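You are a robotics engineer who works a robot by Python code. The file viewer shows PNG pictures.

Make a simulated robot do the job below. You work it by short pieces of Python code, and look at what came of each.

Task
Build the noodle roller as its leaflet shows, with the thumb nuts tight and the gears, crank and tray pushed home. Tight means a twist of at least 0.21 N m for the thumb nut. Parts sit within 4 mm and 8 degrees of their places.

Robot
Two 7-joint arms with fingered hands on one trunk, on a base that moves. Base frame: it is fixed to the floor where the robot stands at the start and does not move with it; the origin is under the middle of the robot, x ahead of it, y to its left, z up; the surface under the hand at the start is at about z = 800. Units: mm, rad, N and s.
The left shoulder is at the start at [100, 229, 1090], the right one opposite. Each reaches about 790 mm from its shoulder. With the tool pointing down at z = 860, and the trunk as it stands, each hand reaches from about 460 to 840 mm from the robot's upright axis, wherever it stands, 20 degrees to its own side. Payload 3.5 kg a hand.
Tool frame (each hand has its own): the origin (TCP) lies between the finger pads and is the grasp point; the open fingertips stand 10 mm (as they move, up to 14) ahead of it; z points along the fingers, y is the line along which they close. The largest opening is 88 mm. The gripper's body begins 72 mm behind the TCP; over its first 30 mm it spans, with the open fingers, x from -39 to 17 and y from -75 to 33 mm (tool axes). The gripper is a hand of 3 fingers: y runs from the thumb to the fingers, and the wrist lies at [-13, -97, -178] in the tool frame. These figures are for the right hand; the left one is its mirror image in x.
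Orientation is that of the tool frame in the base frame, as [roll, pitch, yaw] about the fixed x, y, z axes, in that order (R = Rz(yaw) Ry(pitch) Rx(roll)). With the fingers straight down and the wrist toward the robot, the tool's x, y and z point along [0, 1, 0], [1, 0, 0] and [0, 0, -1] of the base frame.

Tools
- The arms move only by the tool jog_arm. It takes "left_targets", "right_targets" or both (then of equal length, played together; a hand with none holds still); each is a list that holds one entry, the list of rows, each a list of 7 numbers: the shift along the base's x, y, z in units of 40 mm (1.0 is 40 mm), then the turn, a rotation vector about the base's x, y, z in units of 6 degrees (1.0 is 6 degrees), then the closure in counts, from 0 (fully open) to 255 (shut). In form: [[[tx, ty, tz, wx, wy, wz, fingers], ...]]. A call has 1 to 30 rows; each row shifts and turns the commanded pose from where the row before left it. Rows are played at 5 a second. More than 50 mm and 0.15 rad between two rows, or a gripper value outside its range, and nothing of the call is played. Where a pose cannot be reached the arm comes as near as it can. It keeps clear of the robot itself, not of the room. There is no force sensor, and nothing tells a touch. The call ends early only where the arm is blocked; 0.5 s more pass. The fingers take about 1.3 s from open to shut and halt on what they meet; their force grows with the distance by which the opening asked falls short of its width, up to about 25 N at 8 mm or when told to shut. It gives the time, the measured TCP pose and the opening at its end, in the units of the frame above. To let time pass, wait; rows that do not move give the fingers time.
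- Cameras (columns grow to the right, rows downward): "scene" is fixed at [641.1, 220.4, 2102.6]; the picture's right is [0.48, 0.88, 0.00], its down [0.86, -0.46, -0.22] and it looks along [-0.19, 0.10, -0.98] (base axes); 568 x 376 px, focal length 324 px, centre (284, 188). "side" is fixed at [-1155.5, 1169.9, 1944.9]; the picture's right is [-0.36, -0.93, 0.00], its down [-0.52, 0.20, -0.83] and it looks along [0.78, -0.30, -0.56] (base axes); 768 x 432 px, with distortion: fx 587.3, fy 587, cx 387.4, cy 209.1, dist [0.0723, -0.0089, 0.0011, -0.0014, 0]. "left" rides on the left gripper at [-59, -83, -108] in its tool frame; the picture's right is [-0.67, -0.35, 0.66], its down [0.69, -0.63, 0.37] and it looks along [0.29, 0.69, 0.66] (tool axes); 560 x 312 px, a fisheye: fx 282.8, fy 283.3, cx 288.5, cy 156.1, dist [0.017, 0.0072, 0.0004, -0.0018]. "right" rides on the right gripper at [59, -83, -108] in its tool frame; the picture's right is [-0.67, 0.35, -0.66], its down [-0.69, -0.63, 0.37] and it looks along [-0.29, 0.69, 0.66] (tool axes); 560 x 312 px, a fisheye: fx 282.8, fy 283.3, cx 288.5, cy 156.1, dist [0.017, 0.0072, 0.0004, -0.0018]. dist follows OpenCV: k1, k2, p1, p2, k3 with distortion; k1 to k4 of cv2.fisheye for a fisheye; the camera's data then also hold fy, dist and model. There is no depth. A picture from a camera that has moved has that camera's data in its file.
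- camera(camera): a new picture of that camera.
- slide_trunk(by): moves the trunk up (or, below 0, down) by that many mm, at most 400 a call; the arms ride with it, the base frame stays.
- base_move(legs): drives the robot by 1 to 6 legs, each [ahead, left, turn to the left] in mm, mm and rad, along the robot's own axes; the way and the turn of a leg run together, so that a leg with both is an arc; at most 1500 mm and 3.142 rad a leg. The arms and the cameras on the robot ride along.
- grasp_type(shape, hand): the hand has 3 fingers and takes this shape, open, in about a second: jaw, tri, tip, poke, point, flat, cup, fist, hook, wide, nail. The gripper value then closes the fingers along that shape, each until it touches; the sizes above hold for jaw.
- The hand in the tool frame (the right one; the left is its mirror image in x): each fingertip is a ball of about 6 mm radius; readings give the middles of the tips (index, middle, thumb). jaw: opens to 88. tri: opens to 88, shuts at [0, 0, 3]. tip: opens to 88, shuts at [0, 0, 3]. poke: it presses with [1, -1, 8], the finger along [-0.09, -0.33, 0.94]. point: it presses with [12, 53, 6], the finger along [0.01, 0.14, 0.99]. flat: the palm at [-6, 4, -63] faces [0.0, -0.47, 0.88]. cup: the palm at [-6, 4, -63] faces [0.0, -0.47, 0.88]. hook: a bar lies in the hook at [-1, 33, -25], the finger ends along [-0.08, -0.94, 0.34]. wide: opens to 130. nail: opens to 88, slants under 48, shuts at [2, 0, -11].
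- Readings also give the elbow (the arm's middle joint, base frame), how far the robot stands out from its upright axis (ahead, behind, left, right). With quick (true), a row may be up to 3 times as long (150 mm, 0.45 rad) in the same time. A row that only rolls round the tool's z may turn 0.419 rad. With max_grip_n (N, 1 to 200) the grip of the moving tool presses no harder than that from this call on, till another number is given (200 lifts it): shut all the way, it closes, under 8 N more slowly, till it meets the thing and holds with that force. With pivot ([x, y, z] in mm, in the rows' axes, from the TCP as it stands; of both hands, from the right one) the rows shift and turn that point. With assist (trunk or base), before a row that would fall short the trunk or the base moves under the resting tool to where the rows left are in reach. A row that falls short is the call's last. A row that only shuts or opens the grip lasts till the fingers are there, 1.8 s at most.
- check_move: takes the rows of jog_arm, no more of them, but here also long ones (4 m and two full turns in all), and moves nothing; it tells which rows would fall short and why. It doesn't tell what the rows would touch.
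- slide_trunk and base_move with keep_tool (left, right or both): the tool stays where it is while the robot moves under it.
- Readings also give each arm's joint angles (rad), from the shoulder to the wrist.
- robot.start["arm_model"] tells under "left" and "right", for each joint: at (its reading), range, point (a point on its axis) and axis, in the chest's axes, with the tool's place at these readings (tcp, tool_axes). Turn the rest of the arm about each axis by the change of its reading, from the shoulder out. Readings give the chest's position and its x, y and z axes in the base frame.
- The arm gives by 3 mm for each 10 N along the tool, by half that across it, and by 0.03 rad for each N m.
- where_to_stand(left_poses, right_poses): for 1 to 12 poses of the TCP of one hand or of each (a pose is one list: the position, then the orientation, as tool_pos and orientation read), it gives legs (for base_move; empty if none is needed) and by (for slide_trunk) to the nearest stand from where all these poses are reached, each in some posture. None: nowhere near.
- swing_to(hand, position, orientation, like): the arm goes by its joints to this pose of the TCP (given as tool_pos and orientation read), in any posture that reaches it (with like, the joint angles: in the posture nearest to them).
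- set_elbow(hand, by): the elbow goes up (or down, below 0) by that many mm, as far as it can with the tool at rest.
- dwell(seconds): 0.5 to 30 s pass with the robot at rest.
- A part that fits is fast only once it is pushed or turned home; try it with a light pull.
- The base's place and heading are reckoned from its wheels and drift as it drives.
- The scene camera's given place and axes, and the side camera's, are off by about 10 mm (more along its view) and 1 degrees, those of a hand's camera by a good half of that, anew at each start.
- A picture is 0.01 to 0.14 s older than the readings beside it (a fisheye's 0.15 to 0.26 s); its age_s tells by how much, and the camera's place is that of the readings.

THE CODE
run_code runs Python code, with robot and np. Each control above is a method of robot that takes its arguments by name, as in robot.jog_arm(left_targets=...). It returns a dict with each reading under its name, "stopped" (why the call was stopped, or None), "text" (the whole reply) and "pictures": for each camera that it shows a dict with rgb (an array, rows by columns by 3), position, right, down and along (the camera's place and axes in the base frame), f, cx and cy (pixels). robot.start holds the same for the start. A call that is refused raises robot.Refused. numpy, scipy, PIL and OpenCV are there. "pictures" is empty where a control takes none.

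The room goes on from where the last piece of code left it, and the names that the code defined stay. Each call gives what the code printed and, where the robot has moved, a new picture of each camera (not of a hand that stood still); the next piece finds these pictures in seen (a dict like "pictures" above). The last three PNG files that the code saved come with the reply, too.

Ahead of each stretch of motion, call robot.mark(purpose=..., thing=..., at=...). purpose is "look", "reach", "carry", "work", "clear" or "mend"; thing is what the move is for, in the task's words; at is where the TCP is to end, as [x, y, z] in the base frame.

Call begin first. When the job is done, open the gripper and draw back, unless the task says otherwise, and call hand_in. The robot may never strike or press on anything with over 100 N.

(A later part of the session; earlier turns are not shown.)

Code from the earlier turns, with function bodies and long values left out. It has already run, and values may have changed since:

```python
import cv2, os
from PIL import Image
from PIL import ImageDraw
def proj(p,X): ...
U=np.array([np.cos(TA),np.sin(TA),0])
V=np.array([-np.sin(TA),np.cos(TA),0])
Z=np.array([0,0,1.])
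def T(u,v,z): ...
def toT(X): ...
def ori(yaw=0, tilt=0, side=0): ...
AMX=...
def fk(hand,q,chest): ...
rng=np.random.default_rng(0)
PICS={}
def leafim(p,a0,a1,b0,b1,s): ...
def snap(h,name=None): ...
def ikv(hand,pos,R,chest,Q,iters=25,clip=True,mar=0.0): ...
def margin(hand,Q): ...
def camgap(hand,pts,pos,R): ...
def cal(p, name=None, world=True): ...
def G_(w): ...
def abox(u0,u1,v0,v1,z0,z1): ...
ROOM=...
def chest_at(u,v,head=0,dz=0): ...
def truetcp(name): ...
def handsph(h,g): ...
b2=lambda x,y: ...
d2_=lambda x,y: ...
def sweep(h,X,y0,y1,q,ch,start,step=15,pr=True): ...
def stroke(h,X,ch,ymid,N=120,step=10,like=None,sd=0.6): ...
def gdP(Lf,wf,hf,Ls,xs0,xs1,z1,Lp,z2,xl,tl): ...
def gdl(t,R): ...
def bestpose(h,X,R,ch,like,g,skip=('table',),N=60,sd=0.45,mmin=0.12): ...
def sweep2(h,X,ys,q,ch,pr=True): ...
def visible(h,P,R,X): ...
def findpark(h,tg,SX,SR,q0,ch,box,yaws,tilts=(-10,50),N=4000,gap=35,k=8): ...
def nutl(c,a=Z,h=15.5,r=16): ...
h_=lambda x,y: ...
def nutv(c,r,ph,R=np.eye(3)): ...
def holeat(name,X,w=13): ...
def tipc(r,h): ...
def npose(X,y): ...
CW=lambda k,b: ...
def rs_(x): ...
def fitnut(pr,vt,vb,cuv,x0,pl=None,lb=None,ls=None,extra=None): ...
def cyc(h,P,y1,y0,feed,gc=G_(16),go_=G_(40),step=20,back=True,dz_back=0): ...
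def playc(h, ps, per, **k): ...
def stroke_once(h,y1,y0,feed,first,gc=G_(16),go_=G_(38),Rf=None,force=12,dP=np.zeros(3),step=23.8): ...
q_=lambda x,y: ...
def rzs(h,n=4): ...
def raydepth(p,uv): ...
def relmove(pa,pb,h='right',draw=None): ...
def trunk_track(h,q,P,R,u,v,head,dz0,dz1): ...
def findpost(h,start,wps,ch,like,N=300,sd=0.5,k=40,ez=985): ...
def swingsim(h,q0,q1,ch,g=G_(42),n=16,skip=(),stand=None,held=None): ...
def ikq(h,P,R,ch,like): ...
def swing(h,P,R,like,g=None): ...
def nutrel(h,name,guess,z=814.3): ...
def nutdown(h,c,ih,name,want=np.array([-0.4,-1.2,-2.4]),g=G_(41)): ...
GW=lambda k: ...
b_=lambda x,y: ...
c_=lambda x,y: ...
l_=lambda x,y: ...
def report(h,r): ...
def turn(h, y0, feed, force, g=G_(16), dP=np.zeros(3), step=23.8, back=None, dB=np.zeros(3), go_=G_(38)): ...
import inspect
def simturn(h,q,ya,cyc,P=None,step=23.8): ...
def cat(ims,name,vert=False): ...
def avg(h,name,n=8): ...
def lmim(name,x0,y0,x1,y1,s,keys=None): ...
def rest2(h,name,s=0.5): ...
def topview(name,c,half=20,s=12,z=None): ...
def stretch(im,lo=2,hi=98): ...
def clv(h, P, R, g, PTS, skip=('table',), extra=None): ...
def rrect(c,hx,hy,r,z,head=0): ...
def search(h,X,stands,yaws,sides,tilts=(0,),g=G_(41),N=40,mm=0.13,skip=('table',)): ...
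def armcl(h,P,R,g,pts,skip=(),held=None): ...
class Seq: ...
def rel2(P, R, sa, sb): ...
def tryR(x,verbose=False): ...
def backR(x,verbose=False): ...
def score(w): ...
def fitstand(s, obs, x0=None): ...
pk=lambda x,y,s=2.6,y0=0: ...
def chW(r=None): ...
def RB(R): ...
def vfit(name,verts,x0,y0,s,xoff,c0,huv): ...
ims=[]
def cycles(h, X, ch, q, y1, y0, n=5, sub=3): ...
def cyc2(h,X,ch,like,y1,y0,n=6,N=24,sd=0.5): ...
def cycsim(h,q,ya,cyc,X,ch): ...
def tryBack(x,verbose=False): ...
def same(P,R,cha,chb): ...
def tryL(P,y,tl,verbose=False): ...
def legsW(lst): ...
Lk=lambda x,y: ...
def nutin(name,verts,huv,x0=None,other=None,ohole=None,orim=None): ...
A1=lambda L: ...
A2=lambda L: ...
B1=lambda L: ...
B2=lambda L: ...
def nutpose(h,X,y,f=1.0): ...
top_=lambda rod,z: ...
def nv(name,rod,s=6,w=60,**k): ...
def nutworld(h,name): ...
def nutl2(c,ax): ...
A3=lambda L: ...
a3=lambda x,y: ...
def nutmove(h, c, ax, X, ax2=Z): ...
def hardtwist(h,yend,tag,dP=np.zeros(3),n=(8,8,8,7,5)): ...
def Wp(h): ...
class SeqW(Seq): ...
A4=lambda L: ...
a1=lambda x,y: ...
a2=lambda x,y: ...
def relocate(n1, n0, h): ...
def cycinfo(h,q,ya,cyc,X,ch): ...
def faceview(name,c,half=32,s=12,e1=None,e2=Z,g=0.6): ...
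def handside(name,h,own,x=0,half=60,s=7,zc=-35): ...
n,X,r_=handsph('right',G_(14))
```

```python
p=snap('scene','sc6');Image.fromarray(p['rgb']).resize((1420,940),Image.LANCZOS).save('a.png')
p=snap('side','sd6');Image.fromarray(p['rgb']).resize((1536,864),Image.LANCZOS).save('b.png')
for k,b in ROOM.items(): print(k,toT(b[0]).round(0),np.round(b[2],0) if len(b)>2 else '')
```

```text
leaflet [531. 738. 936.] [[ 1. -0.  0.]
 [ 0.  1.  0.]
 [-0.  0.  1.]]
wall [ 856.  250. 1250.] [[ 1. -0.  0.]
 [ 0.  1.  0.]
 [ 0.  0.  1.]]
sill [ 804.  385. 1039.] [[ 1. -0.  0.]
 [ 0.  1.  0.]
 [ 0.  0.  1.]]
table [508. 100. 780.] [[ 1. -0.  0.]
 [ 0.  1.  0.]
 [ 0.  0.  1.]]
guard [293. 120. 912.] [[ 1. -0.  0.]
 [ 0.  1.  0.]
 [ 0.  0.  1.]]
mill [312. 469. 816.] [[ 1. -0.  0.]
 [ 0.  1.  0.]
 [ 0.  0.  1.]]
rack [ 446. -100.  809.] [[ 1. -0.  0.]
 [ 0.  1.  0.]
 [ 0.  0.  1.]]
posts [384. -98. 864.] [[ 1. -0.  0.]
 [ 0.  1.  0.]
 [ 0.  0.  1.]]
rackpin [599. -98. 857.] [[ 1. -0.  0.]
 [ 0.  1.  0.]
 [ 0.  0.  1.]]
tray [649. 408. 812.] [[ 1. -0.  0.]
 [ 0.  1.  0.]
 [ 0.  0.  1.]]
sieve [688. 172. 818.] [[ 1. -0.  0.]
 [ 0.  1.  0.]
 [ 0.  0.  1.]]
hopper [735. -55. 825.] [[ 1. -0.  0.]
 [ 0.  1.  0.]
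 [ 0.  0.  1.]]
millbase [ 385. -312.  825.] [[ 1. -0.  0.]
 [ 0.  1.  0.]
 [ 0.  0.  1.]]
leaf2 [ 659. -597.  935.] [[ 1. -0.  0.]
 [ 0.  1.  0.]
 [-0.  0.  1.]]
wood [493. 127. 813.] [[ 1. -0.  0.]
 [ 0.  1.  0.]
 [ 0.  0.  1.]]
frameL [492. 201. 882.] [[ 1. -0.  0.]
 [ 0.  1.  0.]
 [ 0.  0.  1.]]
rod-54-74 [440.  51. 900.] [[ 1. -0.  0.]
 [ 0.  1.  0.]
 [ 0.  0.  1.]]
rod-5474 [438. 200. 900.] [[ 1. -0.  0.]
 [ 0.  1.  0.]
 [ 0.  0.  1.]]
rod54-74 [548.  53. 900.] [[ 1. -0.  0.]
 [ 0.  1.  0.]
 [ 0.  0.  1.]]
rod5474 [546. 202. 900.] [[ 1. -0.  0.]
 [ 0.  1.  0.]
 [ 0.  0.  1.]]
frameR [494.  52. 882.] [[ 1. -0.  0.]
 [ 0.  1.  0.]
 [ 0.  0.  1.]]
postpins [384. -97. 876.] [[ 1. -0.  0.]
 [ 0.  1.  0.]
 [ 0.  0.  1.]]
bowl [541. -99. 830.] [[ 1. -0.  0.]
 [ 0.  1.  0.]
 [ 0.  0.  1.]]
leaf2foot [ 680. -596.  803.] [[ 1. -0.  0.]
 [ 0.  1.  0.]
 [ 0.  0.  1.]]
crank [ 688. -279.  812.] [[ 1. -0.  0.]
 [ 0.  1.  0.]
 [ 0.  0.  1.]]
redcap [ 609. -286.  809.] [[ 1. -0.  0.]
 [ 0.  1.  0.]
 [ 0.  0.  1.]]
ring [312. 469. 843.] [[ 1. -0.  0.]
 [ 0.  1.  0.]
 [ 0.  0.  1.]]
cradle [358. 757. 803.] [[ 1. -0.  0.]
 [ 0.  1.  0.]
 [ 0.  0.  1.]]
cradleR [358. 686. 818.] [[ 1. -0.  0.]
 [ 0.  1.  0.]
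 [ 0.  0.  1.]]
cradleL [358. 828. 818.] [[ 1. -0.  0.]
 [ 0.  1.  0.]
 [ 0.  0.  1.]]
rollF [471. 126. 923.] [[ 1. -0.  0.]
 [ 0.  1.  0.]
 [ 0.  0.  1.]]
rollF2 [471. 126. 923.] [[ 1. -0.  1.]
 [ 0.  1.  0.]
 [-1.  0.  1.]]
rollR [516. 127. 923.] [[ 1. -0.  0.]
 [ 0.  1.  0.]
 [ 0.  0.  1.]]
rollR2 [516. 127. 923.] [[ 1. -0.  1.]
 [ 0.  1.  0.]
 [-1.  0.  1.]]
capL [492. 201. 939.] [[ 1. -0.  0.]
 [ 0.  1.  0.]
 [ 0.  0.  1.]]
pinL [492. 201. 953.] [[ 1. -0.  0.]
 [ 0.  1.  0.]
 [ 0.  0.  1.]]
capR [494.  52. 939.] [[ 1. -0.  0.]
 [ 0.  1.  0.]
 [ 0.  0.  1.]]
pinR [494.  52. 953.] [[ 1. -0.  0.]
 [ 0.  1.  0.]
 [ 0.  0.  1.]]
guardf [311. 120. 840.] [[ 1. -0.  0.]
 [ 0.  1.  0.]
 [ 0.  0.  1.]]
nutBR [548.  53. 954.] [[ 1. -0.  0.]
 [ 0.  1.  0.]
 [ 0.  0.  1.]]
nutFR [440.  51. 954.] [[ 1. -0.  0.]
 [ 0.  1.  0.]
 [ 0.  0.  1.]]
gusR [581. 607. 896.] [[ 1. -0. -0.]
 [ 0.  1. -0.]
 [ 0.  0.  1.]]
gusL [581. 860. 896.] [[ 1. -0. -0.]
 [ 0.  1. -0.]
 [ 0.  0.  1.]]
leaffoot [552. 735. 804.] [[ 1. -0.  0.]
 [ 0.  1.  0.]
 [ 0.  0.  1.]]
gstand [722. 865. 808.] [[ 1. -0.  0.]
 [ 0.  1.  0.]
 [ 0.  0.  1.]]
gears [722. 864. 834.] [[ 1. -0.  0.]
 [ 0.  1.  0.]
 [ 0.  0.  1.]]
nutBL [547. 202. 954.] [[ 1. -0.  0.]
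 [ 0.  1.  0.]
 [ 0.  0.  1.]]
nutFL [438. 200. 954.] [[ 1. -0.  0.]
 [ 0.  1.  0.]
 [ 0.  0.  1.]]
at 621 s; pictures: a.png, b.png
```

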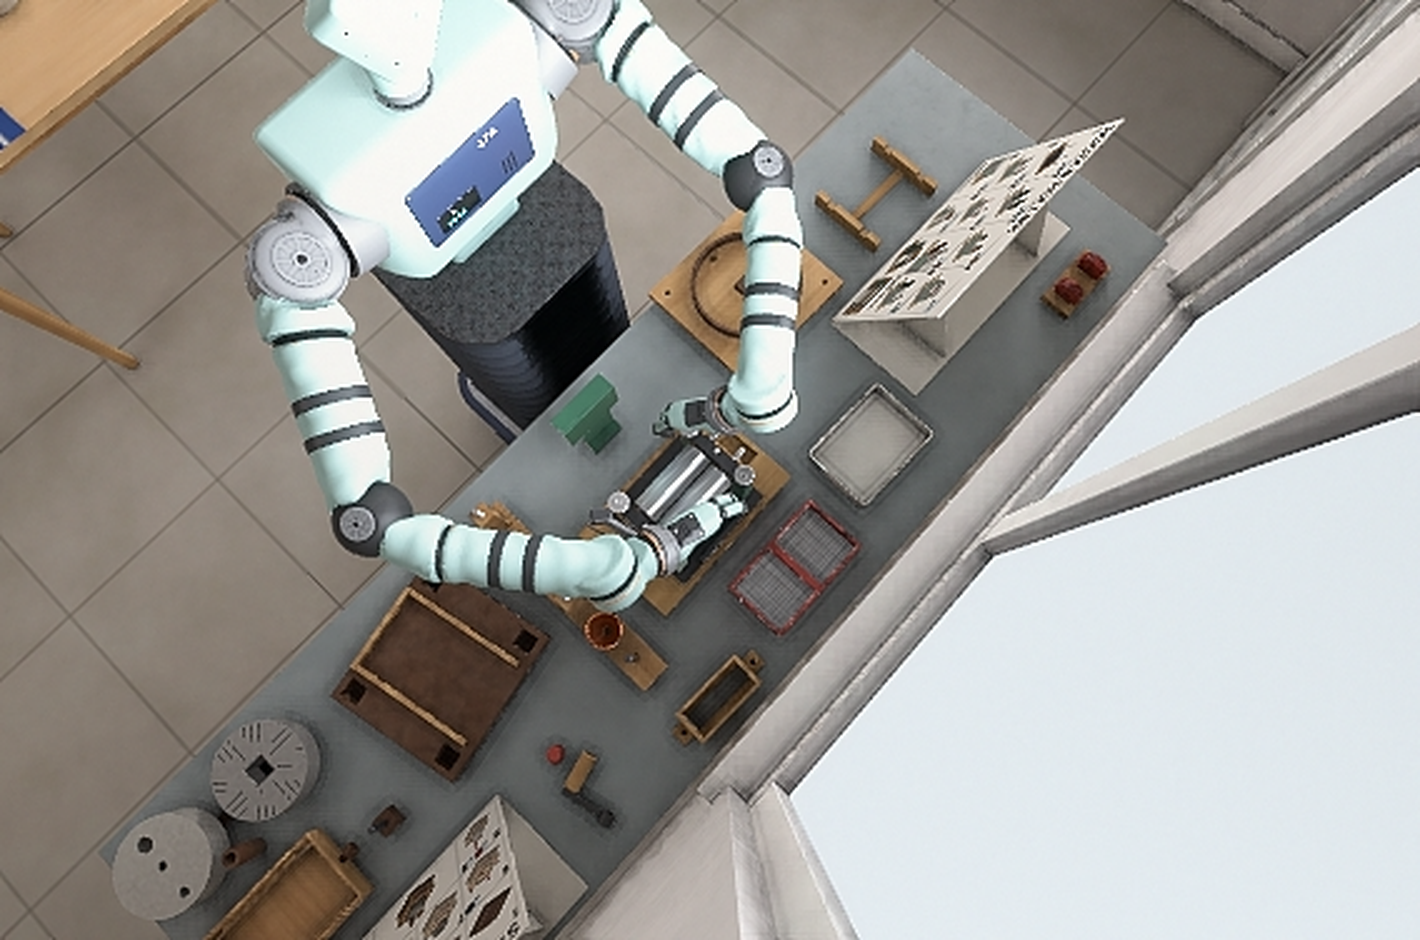

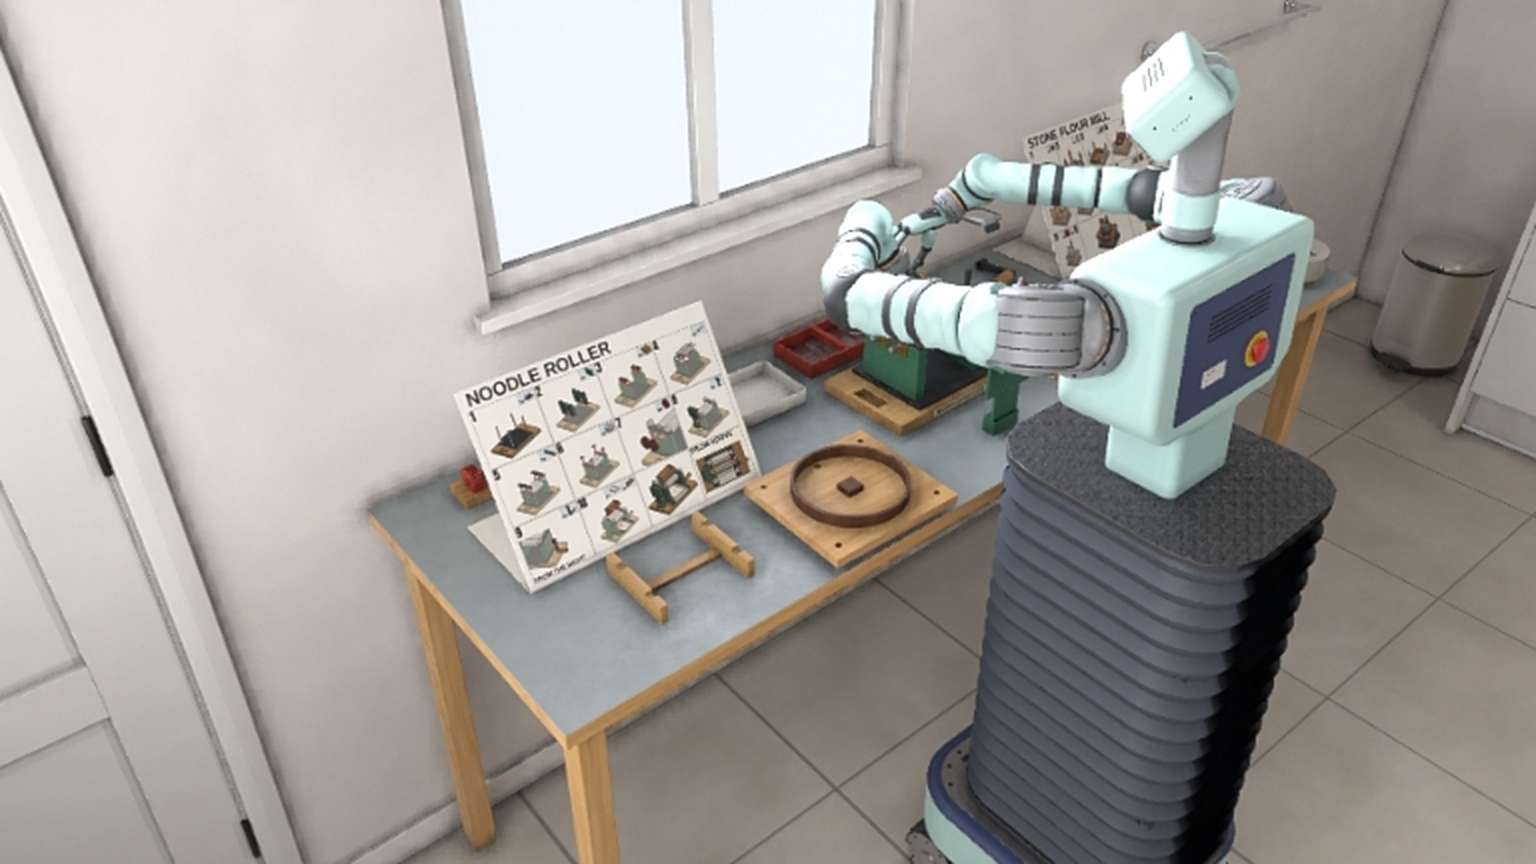

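```python
Image.fromarray(leafim(PICS['leafB'],0,1,0,1,3.6)).save('a.png')
Image.fromarray(leafim(cal('s4L'),0,1,0,1,3.6)).save('b.png')
print(list(PICS.keys()))
```

```text
['leafA', 'leafB', 's0left', 's0right', 's0scene', 's0side', 's1left', 's1right', 's1scene', 's1side', 'f1a', 'hiL', 'hiR', 'r1', 'f1b', 'f1g', 'f1h', 'f1h2', 'f1i', 'f1j', 'f1k', 'f1l', 'f2a', 'f2g', 'f2h', 'f2hR', 'f2i', 'f2iR', 'f2j', 'f2jR', 'f2k', 'f2kR', 'f2l', 'f2lR', 'sc2', 'r2', 'a1L', 'a1R', 'a2L', 'a2R', 'b2a', 'b2b', 'b2g', 'b2h', 'b2hL', 'b2i', 'b2iL', 'b2j', 'b2jL', 'b3a', 'b3aL', 'b3g', 'b3h', 'b3hL', 'b3j', 'b4a', 'b4b', 'b4g', 'b4h', 'sc3', 'b4c', 'b4d', 'b4e', 'b4f', 'b4g2', 'b4k', 'b4j', 's3L', 's3R', 'b1a', 'b1b', 'b1c', 'b1d', 'b1h', 'b1hR', 'b1i', 'b1iR', 'b1j', 'ro1', 'ro1R', 'ro2', 'ro3', 'ro4', 'ro5', 'ro6', 'ro7', 'ro7R', 'ro8', 'ro8R', 'ro9', 'ro9R', 'ro10', 'ro10R', 'rp1', 'rp1R', 'rp2', 'rp3', 'rp4', 'rp5', 'rp5R', 'rp6', 'rp6R', 'rp7', 'rp7R', 'rp8', 'rp8R', 'rp9', 'rp9R', 'rp10', 'rp10R', 'rq0', 'rq0R', 'rq1', 'rq1R', 'c1a', 'c1aR', 'c1b', 'c1c', 'c1d', 'c1dR', 'c1e', 'c1eR', 'c1f', 'c1fR', 'c1g', 'c1gR', 'c2a', 'c2aR', 'c2c', 'c2d', 'c2dR', 'c2e', 'c2eR', 'c2f', 'c2fR', 'c2g', 'c2gR', 'c2h', 'c2hR', 'n1a', 'n1aL', 'n1b', 'n1c', 'n1d', 'n1e', 'n1f', 'n1g', 'n1h', 'n1hL', 'n1i', 'n1iL', 'n1j', 'n1jL', 'n1k', 'n1kL', 'n1l', 'n1lL', 'n1m', 'n1mL', 'n1n', 'n1nL', 'n1o', 'n1oL', 'n1p', 'n1pL', 'n1q0', 'n1q1', 'n1rL', 'n1r', 'n1s1', 'n1s2', 'n1s1b', 'n2a', 'n2b', 'n2c', 'n2d', 'n2e', 'n2eL', 'n2f', 'n2fL', 'n2g', 'n2gL', 'n2h', 'fr3', 'fr3l', 'fr4', 'fr4l', 'fr4b', 'fr5', 'fr5l', 'fr6', 'fr6l', 'fr6b', 'fr7', 'fr7l', 'fr8', 'fr8l', 'fr9', 'fr9l', 'fr10', 'fr10l', 'fr11', 'fr12', 'fr12l', 'fr13', 'sc5', 'sd5', 's4R', 's4L', 'nBa', 'nLa', 'nBb', 'nLb', 'nBc', 'nLc', 'nBd', 'nLd',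 's4R2', 's4L2', 's5R', 's5L', 'bl1', 'bl1L', 'bl2', 'bl2L', 'bl3', 'bl3L', 'bl4', 'bl4L', 'bl5', 'bl5L', 'bl6', 'bl6L', 'bl7', 'bl8', 'dr1L', 'dr1R', 'dr2R', 'dr2L', 'blt1', 'blt2', 'nFa', 'nFaR', 'nFb', 'nFc', 'fl1', 'fl1R', 'fl2', 'fl2R', 'fl3', 'fl3R', 'fl4', 'fl4R', 'fl5', 'fl5R', 'fl6', 'fl6R', 'flt1', 'flt2', 'flt2R', 'sc6', 'sd6']
at 621 s; pictures: a.png, b.png
```

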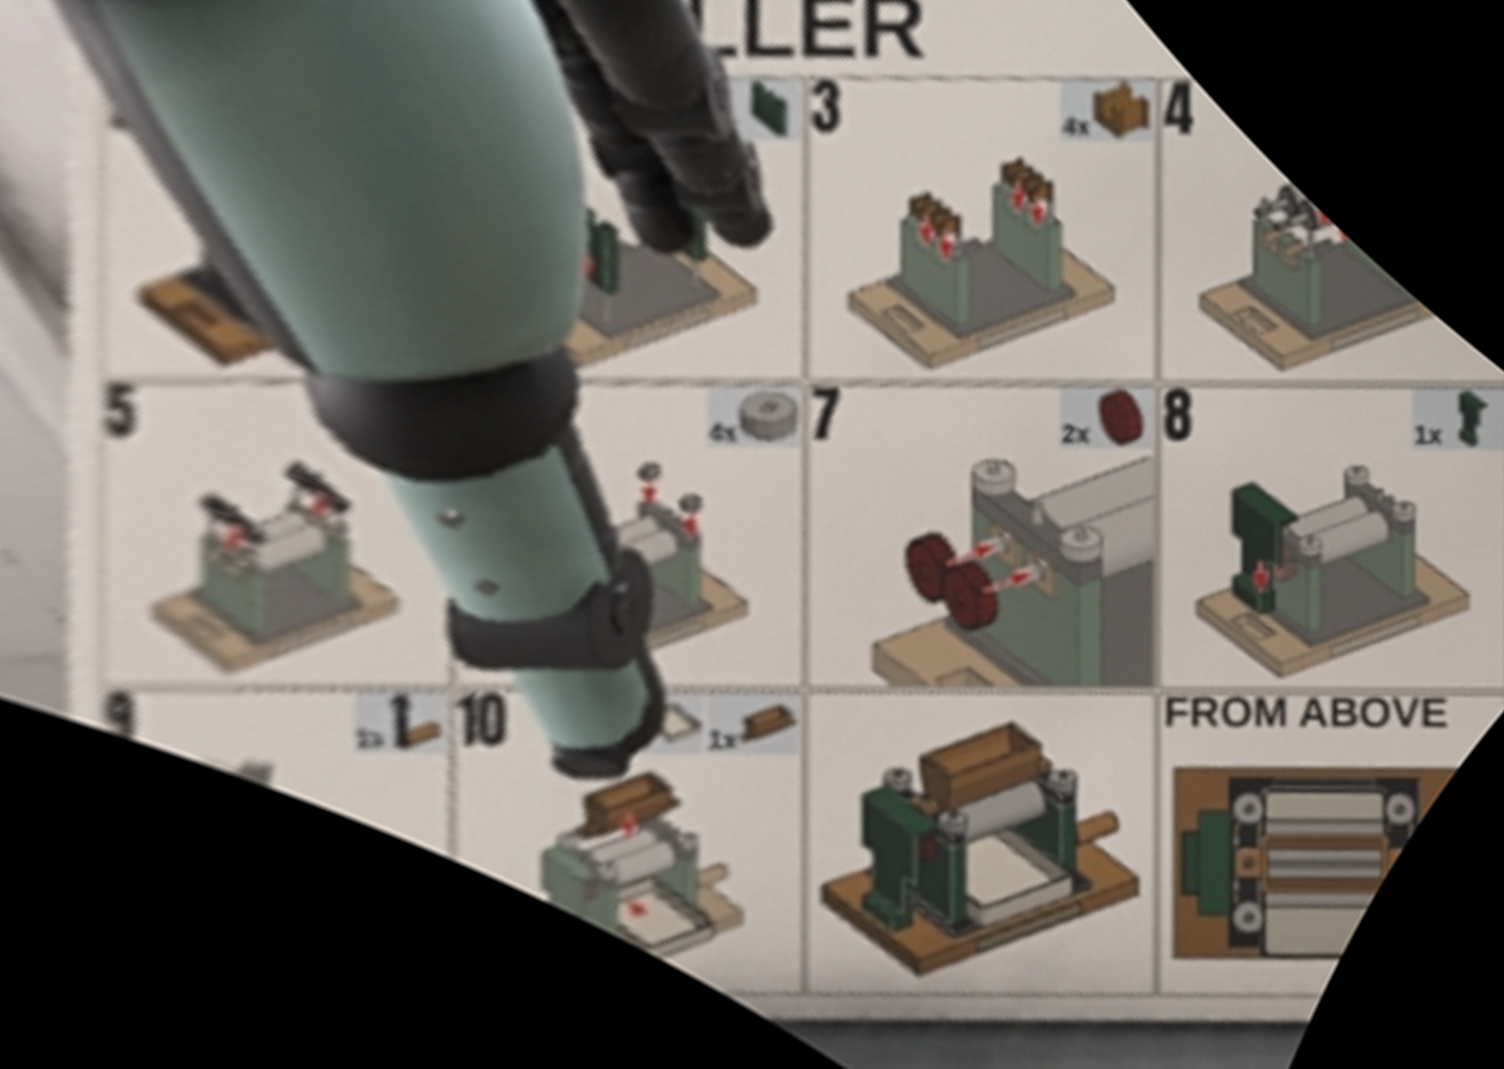

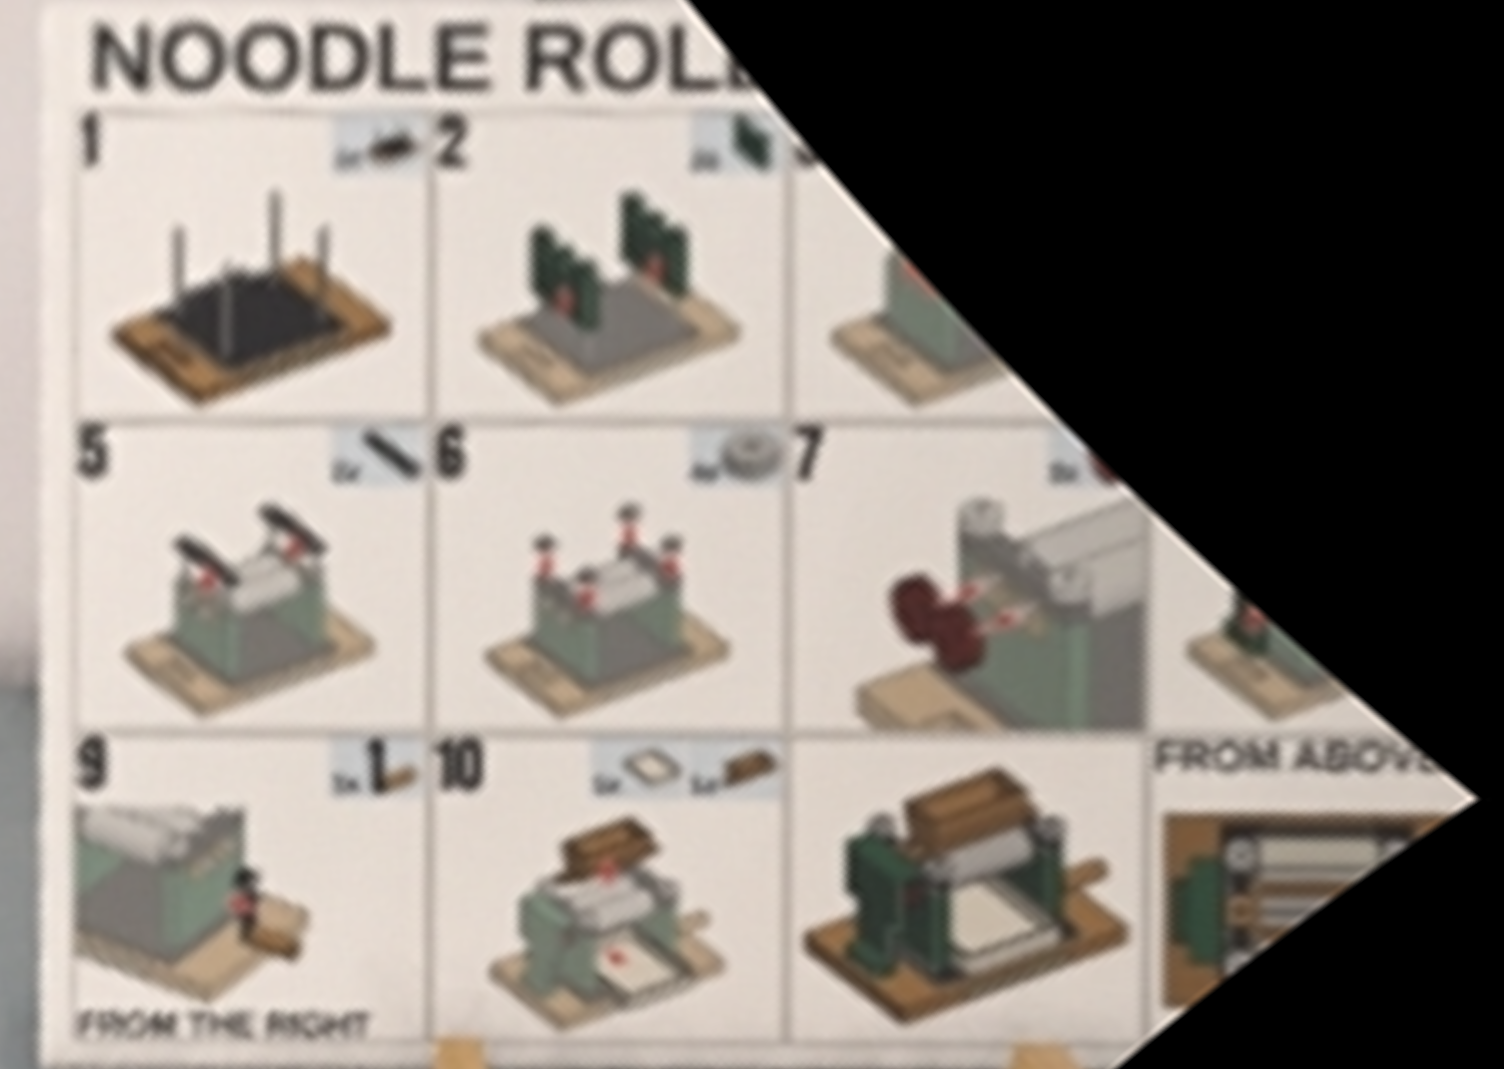

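```python
for k in ['leaflet','wall','sill','table','gusL','leaffoot','gstand','gears']: print(k,toT(ROOM[k][0]).round(0),ROOM[k][1].round(0))
print(AMX['left']['rng'],AMX['right']['rng'])
pts=fk('left',AMX['left']['q0'],chest_at(0,0,0,0))[2];print(toT(pts).round(0))
pts=fk('left',AMX['left']['q0'],chest_at(0,0,0,150))[2];print(toT(pts).round(0))
```

```text
leaflet [531. 738. 936.] [  3. 212. 153.]
wall [ 856.  250. 1250.] [  44. 1750. 1250.]
sill [ 804.  385. 1039.] [ 26. 535.  11.]
table [508. 100. 780.] [304. 950.  20.]
gusL [581. 860. 896.] [ 27.   4. 108.]
leaffoot [552. 735. 804.] [ 98. 210.   4.]
gstand [722. 865. 808.] [28. 59.  8.]
gears [722. 864. 834.] [25. 42. 18.]
[[-1.15192  2.96706]
 [-0.40143  2.56563]
 [-2.56563  2.56563]
 [ 0.03491  2.51327]
 [-2.86234  2.86234]
 [-2.86234  2.86234]
 [-3.00197  3.00197]] [[-1.15192  2.96706]
 [-0.40143  2.56563]
 [-2.56563  2.56563]
 [ 0.03491  2.51327]
 [-2.86234  2.86234]
 [-2.86234  2.86234]
 [-3.00197  3.00197]]
[[  83.  173. 1059.]
 [ 102.  230. 1090.]
 [ 159.  256. 1155.]
 [ 280.  342. 1308.]
 [ 237.  427. 1310.]
 [ 116.  575. 1273.]
 [ 149.  575. 1229.]]
[[  42.  173. 1218.]
 [  56.  230. 1252.]
 [ 103.  256. 1324.]
 [ 202.  342. 1492.]
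 [ 158.  427. 1489.]
 [  44.  575. 1435.]
 [  83.  575. 1396.]]
at 621 s; pictures: none, as the robot has not moved
```

```python
ROOM['door']=abox(790,900,1170,2200,0,2100)
ROOM.pop('gears',None)
ROOM['gear1']=abox(698,745,826,843,816,851);ROOM['gear2']=abox(698,745,891,908,816,851)
GX1=T(721.5,834.5,844.5);GX2=T(721.5,899.5,844.5)
def bodycl(u_,v_,hd):
    P=toT(rrect(T(u_,v_,0),212,150,70,800,hd));S=toT(rrect(T(u_,v_,0),150,305,70,800,hd))
    dt=np.hypot(np.maximum(205-P[:,0],0),np.maximum(P[:,1]-1050,0)).min()
    return round(dt),round(790-max(P[:,0].max(),S[:,0].max()))
import time
t0=time.time()
stands=[(u_,v_,hd,dz) for u_ in(330,400,460) for v_ in(1300,1370) for hd in(-40,-60,-75,-90) for dz in(60,200) if min(bodycl(u_,v_,hd))>15]
print(len(stands))
sk=('table','gear1','gear2','gstand')
RES={}
for s in stands:
    a=search('left',GX1,[s],(-90,90),(0,-15,15),g=G_(32),N=24,skip=sk);b=search('right',GX2,[s],(-90,90),(0,-15,15,-30,30),g=G_(32),N=24,skip=sk)
    RES[s]=(a,b)
    print(s,bodycl(*s[:3]),'L',a[0][0] if a else None,a[0][2:7] if a else '','R',b[0][0] if b else None,b[0][2:7] if b else '')
    if time.time()-t0>100: break
```

```text
44
(330, 1300, -40, 60) (28, 178) L 39 ((-90, 0, 15), 51, ('gusL', 'cam'), 39, 'sill') R 13 ((-90, 0, 15), 30, ('wall', 'cam'), 13, 'leaflet')
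(330, 1300, -40, 200) (28, 178) L None  R 22 ((-90, 0, 30), 45, ('gusL', 'palm'), 22, 'leaflet')
(330, 1300, -60, 60) (17, 147) L 39 ((-90, 0, 15), 51, ('gusL', 'cam'), 39, 'sill') R 6 ((-90, 0, 15), 30, ('wall', 'cam'), 6, 'leaflet')
(330, 1300, -60, 200) (17, 147) L 39 ((-90, 0, 15), 51, ('gusL', 'cam'), 39, 'sill') R 12 ((-90, 0, 30), 45, ('gusL', 'palm'), 12, 'leaflet')
(330, 1300, -75, 60) (22, 142) L 29 ((90, 0, -15), 34, ('wall', 'cam'), 29, 'leaflet') R -7 ((-90, 0, 30), 45, ('gusL', 'palm'), -7, 'leaflet')
(330, 1300, -75, 200) (22, 142) L 39 ((-90, 0, 15), 51, ('gusL', 'cam'), 39, 'sill') R None 
(330, 1300, -90, 60) (38, 155) L 38 ((-90, 0, 15), 51, ('gusL', 'cam'), 38, 'table') R None 
(330, 1300, -90, 200) (38, 155) L 39 ((-90, 0, 15), 51, ('gusL', 'cam'), 39, 'sill') R None 
(330, 1370, -40, 60) (98, 178) L None  R 11 ((-90, 0, 30), 45, ('gusL', 'palm'), 11, 'leaflet')
(330, 1370, -40, 200) (98, 178) L None  R 34 ((-90, 0, 15), 30, ('wall', 'cam'), 34, 'leaflet')
(330, 1370, -60, 60) (87, 147) L 39 ((-90, 0, 15), 51, ('gusL', 'cam'), 39, 'sill') R 20 ((-90, 0, 15), 30, ('wall', 'cam'), 20, 'leaflet')
(330, 1370, -60, 200) (87, 147) L None  R None 
(330, 1370, -75, 60) (92, 142) L 39 ((-90, 0, 15), 51, ('gusL', 'cam'), 39, 'sill') R 14 ((-90, 0, 30), 45, ('gusL', 'palm'), 14, 'leaflet')
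(330, 1370, -75, 200) (92, 142) L 34 ((-90, 0, 15), 51, ('gusL', 'cam'), 34, 'leaflet') R None 
(330, 1370, -90, 60) (108, 155) L 39 ((-90, 0, 15), 51, ('gusL', 'cam'), 39, 'sill') R None 
(330, 1370, -90, 200) (108, 155) L 39 ((-90, 0, 15), 51, ('gusL', 'cam'), 39, 'sill') R None 
(400, 1300, -40, 60) (28, 108) L 38 ((-90, 0, 15), 51, ('gusL', 'cam'), 38, 'wall') R 6 ((-90, 0, 0), -2, ('wall', 'cam'), 20, 'table')
(400, 1300, -40, 200) (28, 108) L None  R 35 ((-90, 0, 15), 30, ('wall', 'cam'), 35, 'leaflet')
(400, 1300, -60, 60) (17, 77) L 39 ((-90, 0, 15), 51, ('gusL', 'cam'), 39, 'sill') R 12 ((-90, 0, 30), 45, ('gusL', 'palm'), 12, 'table')
(400, 1300, -60, 200) (17, 77) L 39 ((-90, 0, 15), 51, ('gusL', 'cam'), 39, 'sill') R 22 ((-90, 0, 15), 30, ('wall', 'cam'), 22, 'leaflet')
(400, 1300, -75, 60) (22, 72) L 39 ((-90, 0, 15), 51, ('gusL', 'cam'), 39, 'sill') R 11 ((-90, 0, 30), 45, ('gusL', 'palm'), 11, 'leaflet')
(400, 1300, -75, 200) (22, 72) L 39 ((-90, 0, 15), 51, ('gusL', 'cam'), 39, 'sill') R 10 ((-90, 0, 30), 45, ('gusL', 'palm'), 10, 'leaflet')
(400, 1300, -90, 60) (38, 85) L 34 ((-90, 0, 15), 51, ('gusL', 'cam'), 34, 'table') R 1 ((-90, 0, 30), 45, ('gusL', 'palm'), 1, 'leaflet')
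(400, 1300, -90, 200) (38, 85) L 39 ((-90, 0, 15), 51, ('gusL', 'cam'), 39, 'sill') R None 
(400, 1370, -40, 60) (98, 108) L 39 ((-90, 0, 15), 51, ('gusL', 'cam'), 39, 'sill') R 15 ((90, 0, -15), 39, ('gusL', 'cam'), 15, 'leaflet')
(400, 1370, -40, 200) (98, 108) L None  R 38 ((-90, 0, 15), 30, ('wall', 'cam'), 38, 'leaflet')
(400, 1370, -60, 60) (87, 77) L 39 ((-90, 0, 15), 51, ('gusL', 'cam'), 39, 'sill') R 35 ((-90, 0, 15), 30, ('wall', 'cam'), 35, 'leaflet')
(400, 1370, -60, 200) (87, 77) L 39 ((-90, 0, 15), 51, ('gusL', 'cam'), 39, 'sill') R 35 ((-90, 0, 15), 30, ('wall', 'cam'), 35, 'leaflet')
(400, 1370, -75, 60) (92, 72) L 39 ((-90, 0, 15), 51, ('gusL', 'cam'), 39, 'sill') R 19 ((-90, 0, 30), 45, ('gusL', 'palm'), 19, 'leaflet')
(400, 1370, -75, 200) (92, 72) L 39 ((-90, 0, 15), 51, ('gusL', 'cam'), 39, 'sill') R None 
(400, 1370, -90, 60) (108, 85) L 39 ((-90, 0, 15), 51, ('gusL', 'cam'), 39, 'sill') R None 
(400, 1370, -90, 200) (108, 85) L 39 ((-90, 0, 15), 51, ('gusL', 'cam'), 39, 'sill') R None 
(460, 1300, -40, 60) (28, 48) L -25 ((-90, 0, -15), 6, ('wall', 'palm'), -25, 'sill') R 24 ((-90, 0, 30), 45, ('gusL', 'palm'), 24, 'leaflet')
(460, 1300, -40, 200) (28, 48) L None  R 26 ((-90, 0, 15), 30, ('wall', 'cam'), 26, 'leaflet')
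(460, 1300, -60, 60) (17, 17) L 25 ((-90, 0, 15), 51, ('gusL', 'cam'), 25, 'door') R 17 ((-90, 0, 15), 30, ('wall', 'cam'), 17, 'table')
(460, 1300, -60, 200) (17, 17) L 39 ((-90, 0, 15), 51, ('gusL', 'cam'), 39, 'sill') R 24 ((-90, 0, 15), 30, ('wall', 'cam'), 24, 'leaflet')
(460, 1300, -90, 60) (38, 25) L -19 ((90, 0, 0), 2, ('wall', 'cam'), -19, 'leaflet') R 5 ((-90, 0, 30), 45, ('gusL', 'palm'), 5, 'leaflet')
(460, 1300, -90, 200) (38, 25) L 27 ((90, 0, -15), 34, ('wall', 'cam'), 27, 'wall') R 13 ((-90, 0, 30), 45, ('gusL', 'palm'), 13, 'leaflet')
(460, 1370, -40, 60) (98, 48) L 14 ((-90, 0, 15), 51, ('gusL', 'cam'), 14, 'door') R 24 ((-90, 0, 30), 45, ('gusL', 'palm'), 24, 'leaflet')
(460, 1370, -40, 200) (98, 48) L None  R 38 ((-90, 0, 15), 30, ('wall', 'cam'), 44, 'leaflet')
(460, 1370, -60, 60) (87, 17) L 35 ((-90, 0, 15), 51, ('gusL', 'cam'), 35, 'door') R 24 ((-90, 0, 30), 45, ('gusL', 'palm'), 24, 'leaflet')
(460, 1370, -60, 200) (87, 17) L 26 ((-90, 0, 15), 51, ('gusL', 'cam'), 26, 'door') R 38 ((-90, 0, 15), 30, ('wall', 'cam'), 43, 'leaflet')
(460, 1370, -90, 60) (108, 25) L 39 ((-90, 0, 15), 51, ('gusL', 'cam'), 39, 'sill') R 21 ((-90, 0, 30), 45, ('gusL', 'palm'), 21, 'leaflet')
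(460, 1370, -90, 200) (108, 25) L -25 ((-90, 0, -15), 6, ('wall', 'palm'), -25, 'sill') R None
at 621 s; pictures: none, as the robot has not moved
```

```python
print(robot.start['stands out'])
def floormap(name,u0,u1,v0,v1,z=0,s=0.5):
    p=cal(name);uu=np.arange(u1,u0,-1/s);vv=np.arange(v1,v0,-1/s)
    X=uu[:,None,None]*U+vv[None,:,None]*V+Z*z
    uv=proj(p,X.reshape(-1,3)).reshape(len(uu),len(vv),2).astype(np.float32)
    im=Image.fromarray(cv2.remap(p['rgb'],uv[...,0],uv[...,1],cv2.INTER_CUBIC));d=ImageDraw.Draw(im,'RGBA')
    for a in range(int(np.ceil(u0/200))*200,u1,200): y=(u1-a)*s;d.line([(0,y),(im.size[0],y)],fill=(255,255,0,90));d.text((2,y),str(a),fill=(255,255,0))
    for a in range(int(np.ceil(v0/200))*200,v1,200): x=(v1-a)*s;d.line([(x,0),(x,im.size[1])],fill=(255,255,0,90));d.text((x,2),str(a),fill=(255,255,0))
    return im
floormap('sc6',-1000,1000,-400,2400).save('a.png');floormap('sd6',-600,1000,-400,2000).save('b.png')
```

```text
[507.0, 234.0, 625.0, 592.0]
at 621 s; pictures: a.png, b.png
```

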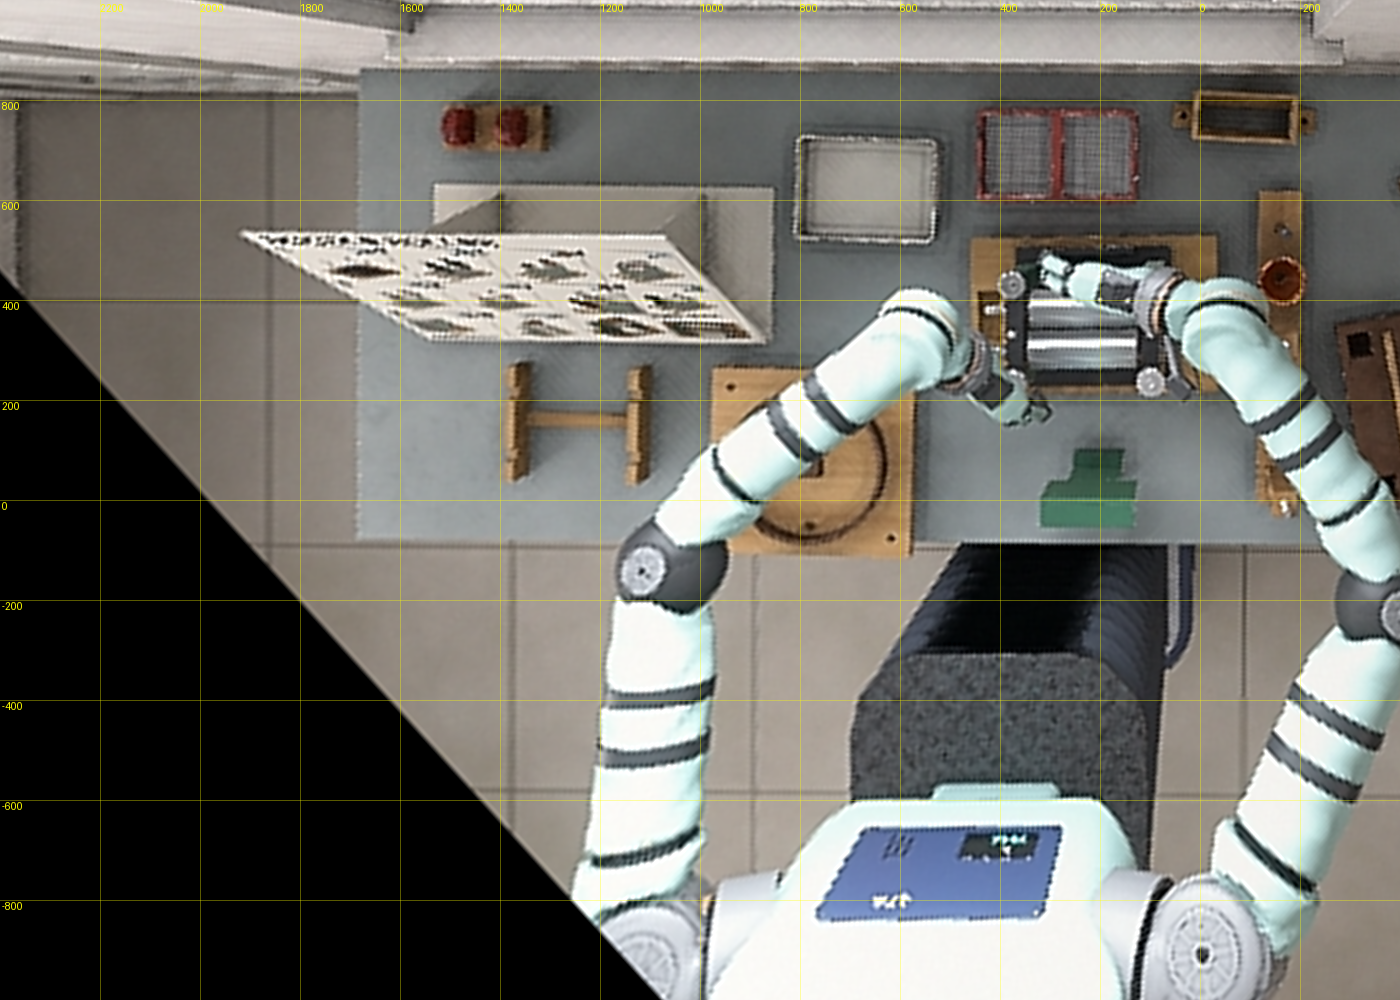

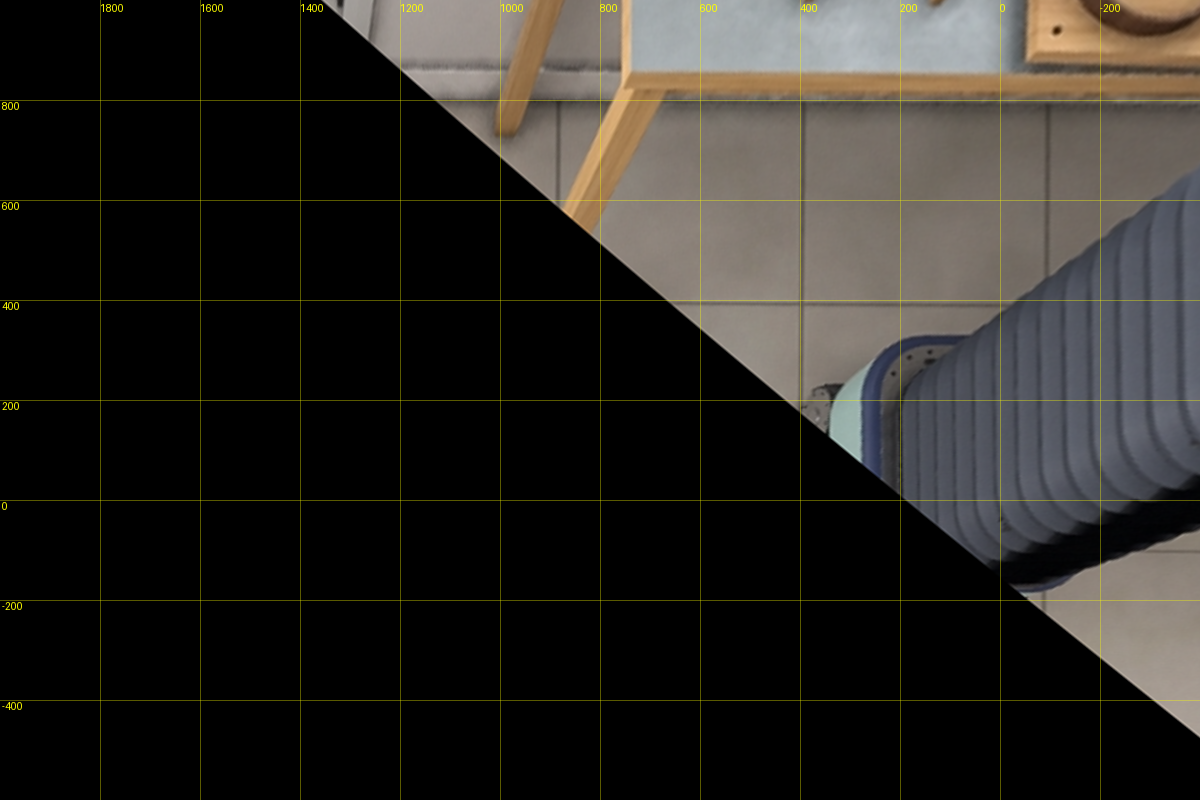

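```python
def postures(h,X,R,s,g=G_(32),N=150,skip=(),mm=0.12,minc=10,pr=True):
    r_=AMX[h]['rng'];ch=chest_at(*s)
    Q=rng.uniform(r_[:,0]+.2,r_[:,1]-.2,(N,7));Q,e,pts=ikv(h,X,R,ch,Q,20);m=margin(h,Q)[0];ok=(e<0.5)&(m>mm)&(camgap(h,pts,X,R)>55)
    Q=Q[ok];pts=pts[ok];m=m[ok]
    if not len(Q): return []
    b,D,K=clv(h,X,R,g,pts,skip);o=[]
    for i in np.argsort(-D):
        if D[i]<minc: break
        if any(np.abs(Q[i]-a[0]).max()<0.3 for a in o): continue
        o.append((Q[i],D[i],K[i],toT(pts[i][3]),m[i]))
    if pr:
        for a in o: print('  ',a[0].round(2),round(a[1]),a[2],'elb',a[3].round(0),'m %.2f'%a[4])
    return o
for s in [(400,1370,-60,150),(400,1370,-50,150),(400,1350,-50,100)]:
    print(s);print(' L');postures('left',GX1,ori(-90,0,15),s,skip=sk);print(' R');postures('right',GX2,ori(-90,0,15),s,skip=sk)
```

```text
(400, 1370, -60, 150)
 L
   [ 0.88 -0.25  0.07  0.94  0.04 -1.15  0.07] 39 sill elb [ 640. 1215. 1021.] m 0.15
   [ 0.9  -0.09 -0.27  0.94  0.28 -1.19  0.3 ] 39 sill elb [ 681. 1219. 1022.] m 0.32
   [ 0.89 -0.15 -0.14  0.94  2.69  1.18  2.71] 39 sill elb [ 666. 1218. 1020.] m 0.18
   [ 0.97  0.07 -0.59  0.94  0.5  -1.18  0.5 ] 27 door elb [ 719. 1217. 1036.] m 0.47
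   [ 1.7   0.17 -2.29  0.95  1.33 -0.48  1.27] 22 wall elb [ 727. 1145. 1207.] m 0.27
 R
   [ 0.74 -0.26 -0.32  1.1   2.22  1.5  -2.3 ] 38 leaflet elb [ 402. 1114.  995.] m 0.14
   [ 0.75 -0.24 -0.36  1.1  -0.01 -1.51  1.74] 37 leaflet elb [ 399. 1109.  996.] m 0.16
   [ 0.85 -0.07 -0.65  1.11  2.49  1.6  -2.11] 22 leaflet elb [ 384. 1062. 1008.] m 0.34
   [ 0.86 -0.05 -0.67  1.11  0.32 -1.6   2.  ] 21 leaflet elb [ 383. 1059. 1009.] m 0.35
   [ 1.85 -0.04 -2.44  1.11 -2.02  0.8  -0.8 ] 11 leaflet elb [ 479. 1027. 1231.] m 0.12
(400, 1370, -50, 150)
 L
   [ 1.57 -0.15 -2.22  0.42 -1.5   0.52 -2.88] 39 sill elb [ 678. 1188. 1147.] m 0.13
   [ 1.2  -0.27 -0.21  0.41  0.19 -0.88  0.18] 39 sill elb [ 660. 1208. 1092.] m 0.13
   [ 1.23 -0.2  -0.56  0.42  0.46 -0.87  0.29] 39 sill elb [ 672. 1208. 1096.] m 0.20
   [ 1.28 -0.15 -0.91  0.42  0.74 -0.84  0.4 ] 39 sill elb [ 681. 1206. 1104.] m 0.26
   [ 1.35 -0.11 -1.24  0.43  1.   -0.78  0.48] 39 sill elb [ 687. 1203. 1114.] m 0.29
   [ 1.56 -0.13 -2.14  0.42  1.81 -0.54  0.55] 39 sill elb [ 680. 1190. 1145.] m 0.27
   [ 1.43 -0.1  -1.6   0.43  1.3  -0.69  0.54] 39 sill elb [ 689. 1198. 1128.] m 0.31
 R
   [ 0.58 -0.26 -0.13  1.35 -0.15 -1.55  1.6 ] 43 leaflet elb [ 414. 1132.  969.] m 0.15
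   [ 0.62 -0.1  -0.32  1.35  2.21  1.65 -2.34] 36 leaflet elb [ 397. 1095.  968.] m 0.30
   [ 0.67  0.03 -0.48  1.35  0.25 -1.72  1.96] 24 leaflet elb [ 386. 1060.  975.] m 0.43
   [ 0.74  0.15 -0.65  1.36  2.47  1.77 -2.11] 13 leaflet elb [ 378. 1026.  989.] m 0.39
(400, 1350, -50, 100)
 L
   [ 0.99 -0.24 -0.26  1.02  0.3  -1.35  0.26] 39 sill elb [ 669. 1215.  980.] m 0.17
   [ 1.   -0.2  -0.33  1.02  2.73  1.35  2.68] 39 sill elb [ 679. 1216.  982.] m 0.13
   [ 1.96  0.04 -2.36  1.03 -1.83  0.43 -2.17] 34 door elb [ 714. 1150. 1204.] m 0.20
   [ 1.08 -0.05 -0.6   1.03  0.57 -1.34  0.49] 28 door elb [ 718. 1216.  996.] m 0.35
 R
   [ 0.6  -0.23 -0.24  1.57  0.01 -1.85  1.71] 43 leaflet elb [ 417. 1105.  911.] m 0.17
   [ 0.67 -0.05 -0.42  1.58  2.11  1.98 -2.48] 28 leaflet elb [ 400. 1055.  914.] m 0.35
   [ 0.71  0.03 -0.5   1.58  0.38 -2.02  2.07] 18 leaflet elb [ 394. 1033.  919.] m 0.43
at 621 s; pictures: none, as the robot has not moved
```

```python
S=(400,1370,-62,150);Rg=ori(-90,0,15)
print('L');oL=postures('left',GX1,Rg,S,skip=sk,N=300);print('R');oR=postures('right',GX2,Rg,S,skip=sk,N=300)
```

```text
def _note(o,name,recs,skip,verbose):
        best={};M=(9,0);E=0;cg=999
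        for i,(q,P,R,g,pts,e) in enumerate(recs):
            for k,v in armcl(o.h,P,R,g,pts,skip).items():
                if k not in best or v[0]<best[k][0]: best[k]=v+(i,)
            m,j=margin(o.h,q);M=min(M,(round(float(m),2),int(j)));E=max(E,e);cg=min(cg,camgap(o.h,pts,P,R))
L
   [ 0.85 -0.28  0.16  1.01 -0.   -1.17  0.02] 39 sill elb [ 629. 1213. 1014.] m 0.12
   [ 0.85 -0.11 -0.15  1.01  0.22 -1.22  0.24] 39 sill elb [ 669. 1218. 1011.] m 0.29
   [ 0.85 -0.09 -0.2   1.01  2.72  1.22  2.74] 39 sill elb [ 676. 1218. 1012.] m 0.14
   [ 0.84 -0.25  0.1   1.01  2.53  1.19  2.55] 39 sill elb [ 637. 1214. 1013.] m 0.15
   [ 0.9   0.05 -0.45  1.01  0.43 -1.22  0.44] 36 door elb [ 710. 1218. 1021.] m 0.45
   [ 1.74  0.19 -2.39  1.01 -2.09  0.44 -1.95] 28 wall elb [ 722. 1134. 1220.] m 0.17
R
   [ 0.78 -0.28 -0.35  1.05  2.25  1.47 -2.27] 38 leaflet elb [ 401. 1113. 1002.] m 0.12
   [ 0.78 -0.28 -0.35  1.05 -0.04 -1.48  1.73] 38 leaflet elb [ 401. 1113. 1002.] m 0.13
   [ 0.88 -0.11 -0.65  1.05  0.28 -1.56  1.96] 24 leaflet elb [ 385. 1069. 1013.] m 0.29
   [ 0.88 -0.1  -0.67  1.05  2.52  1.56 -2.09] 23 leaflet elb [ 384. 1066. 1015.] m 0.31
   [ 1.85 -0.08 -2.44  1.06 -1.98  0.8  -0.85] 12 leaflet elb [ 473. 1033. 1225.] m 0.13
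at 621 s; pictures: none, as the robot has not moved
```

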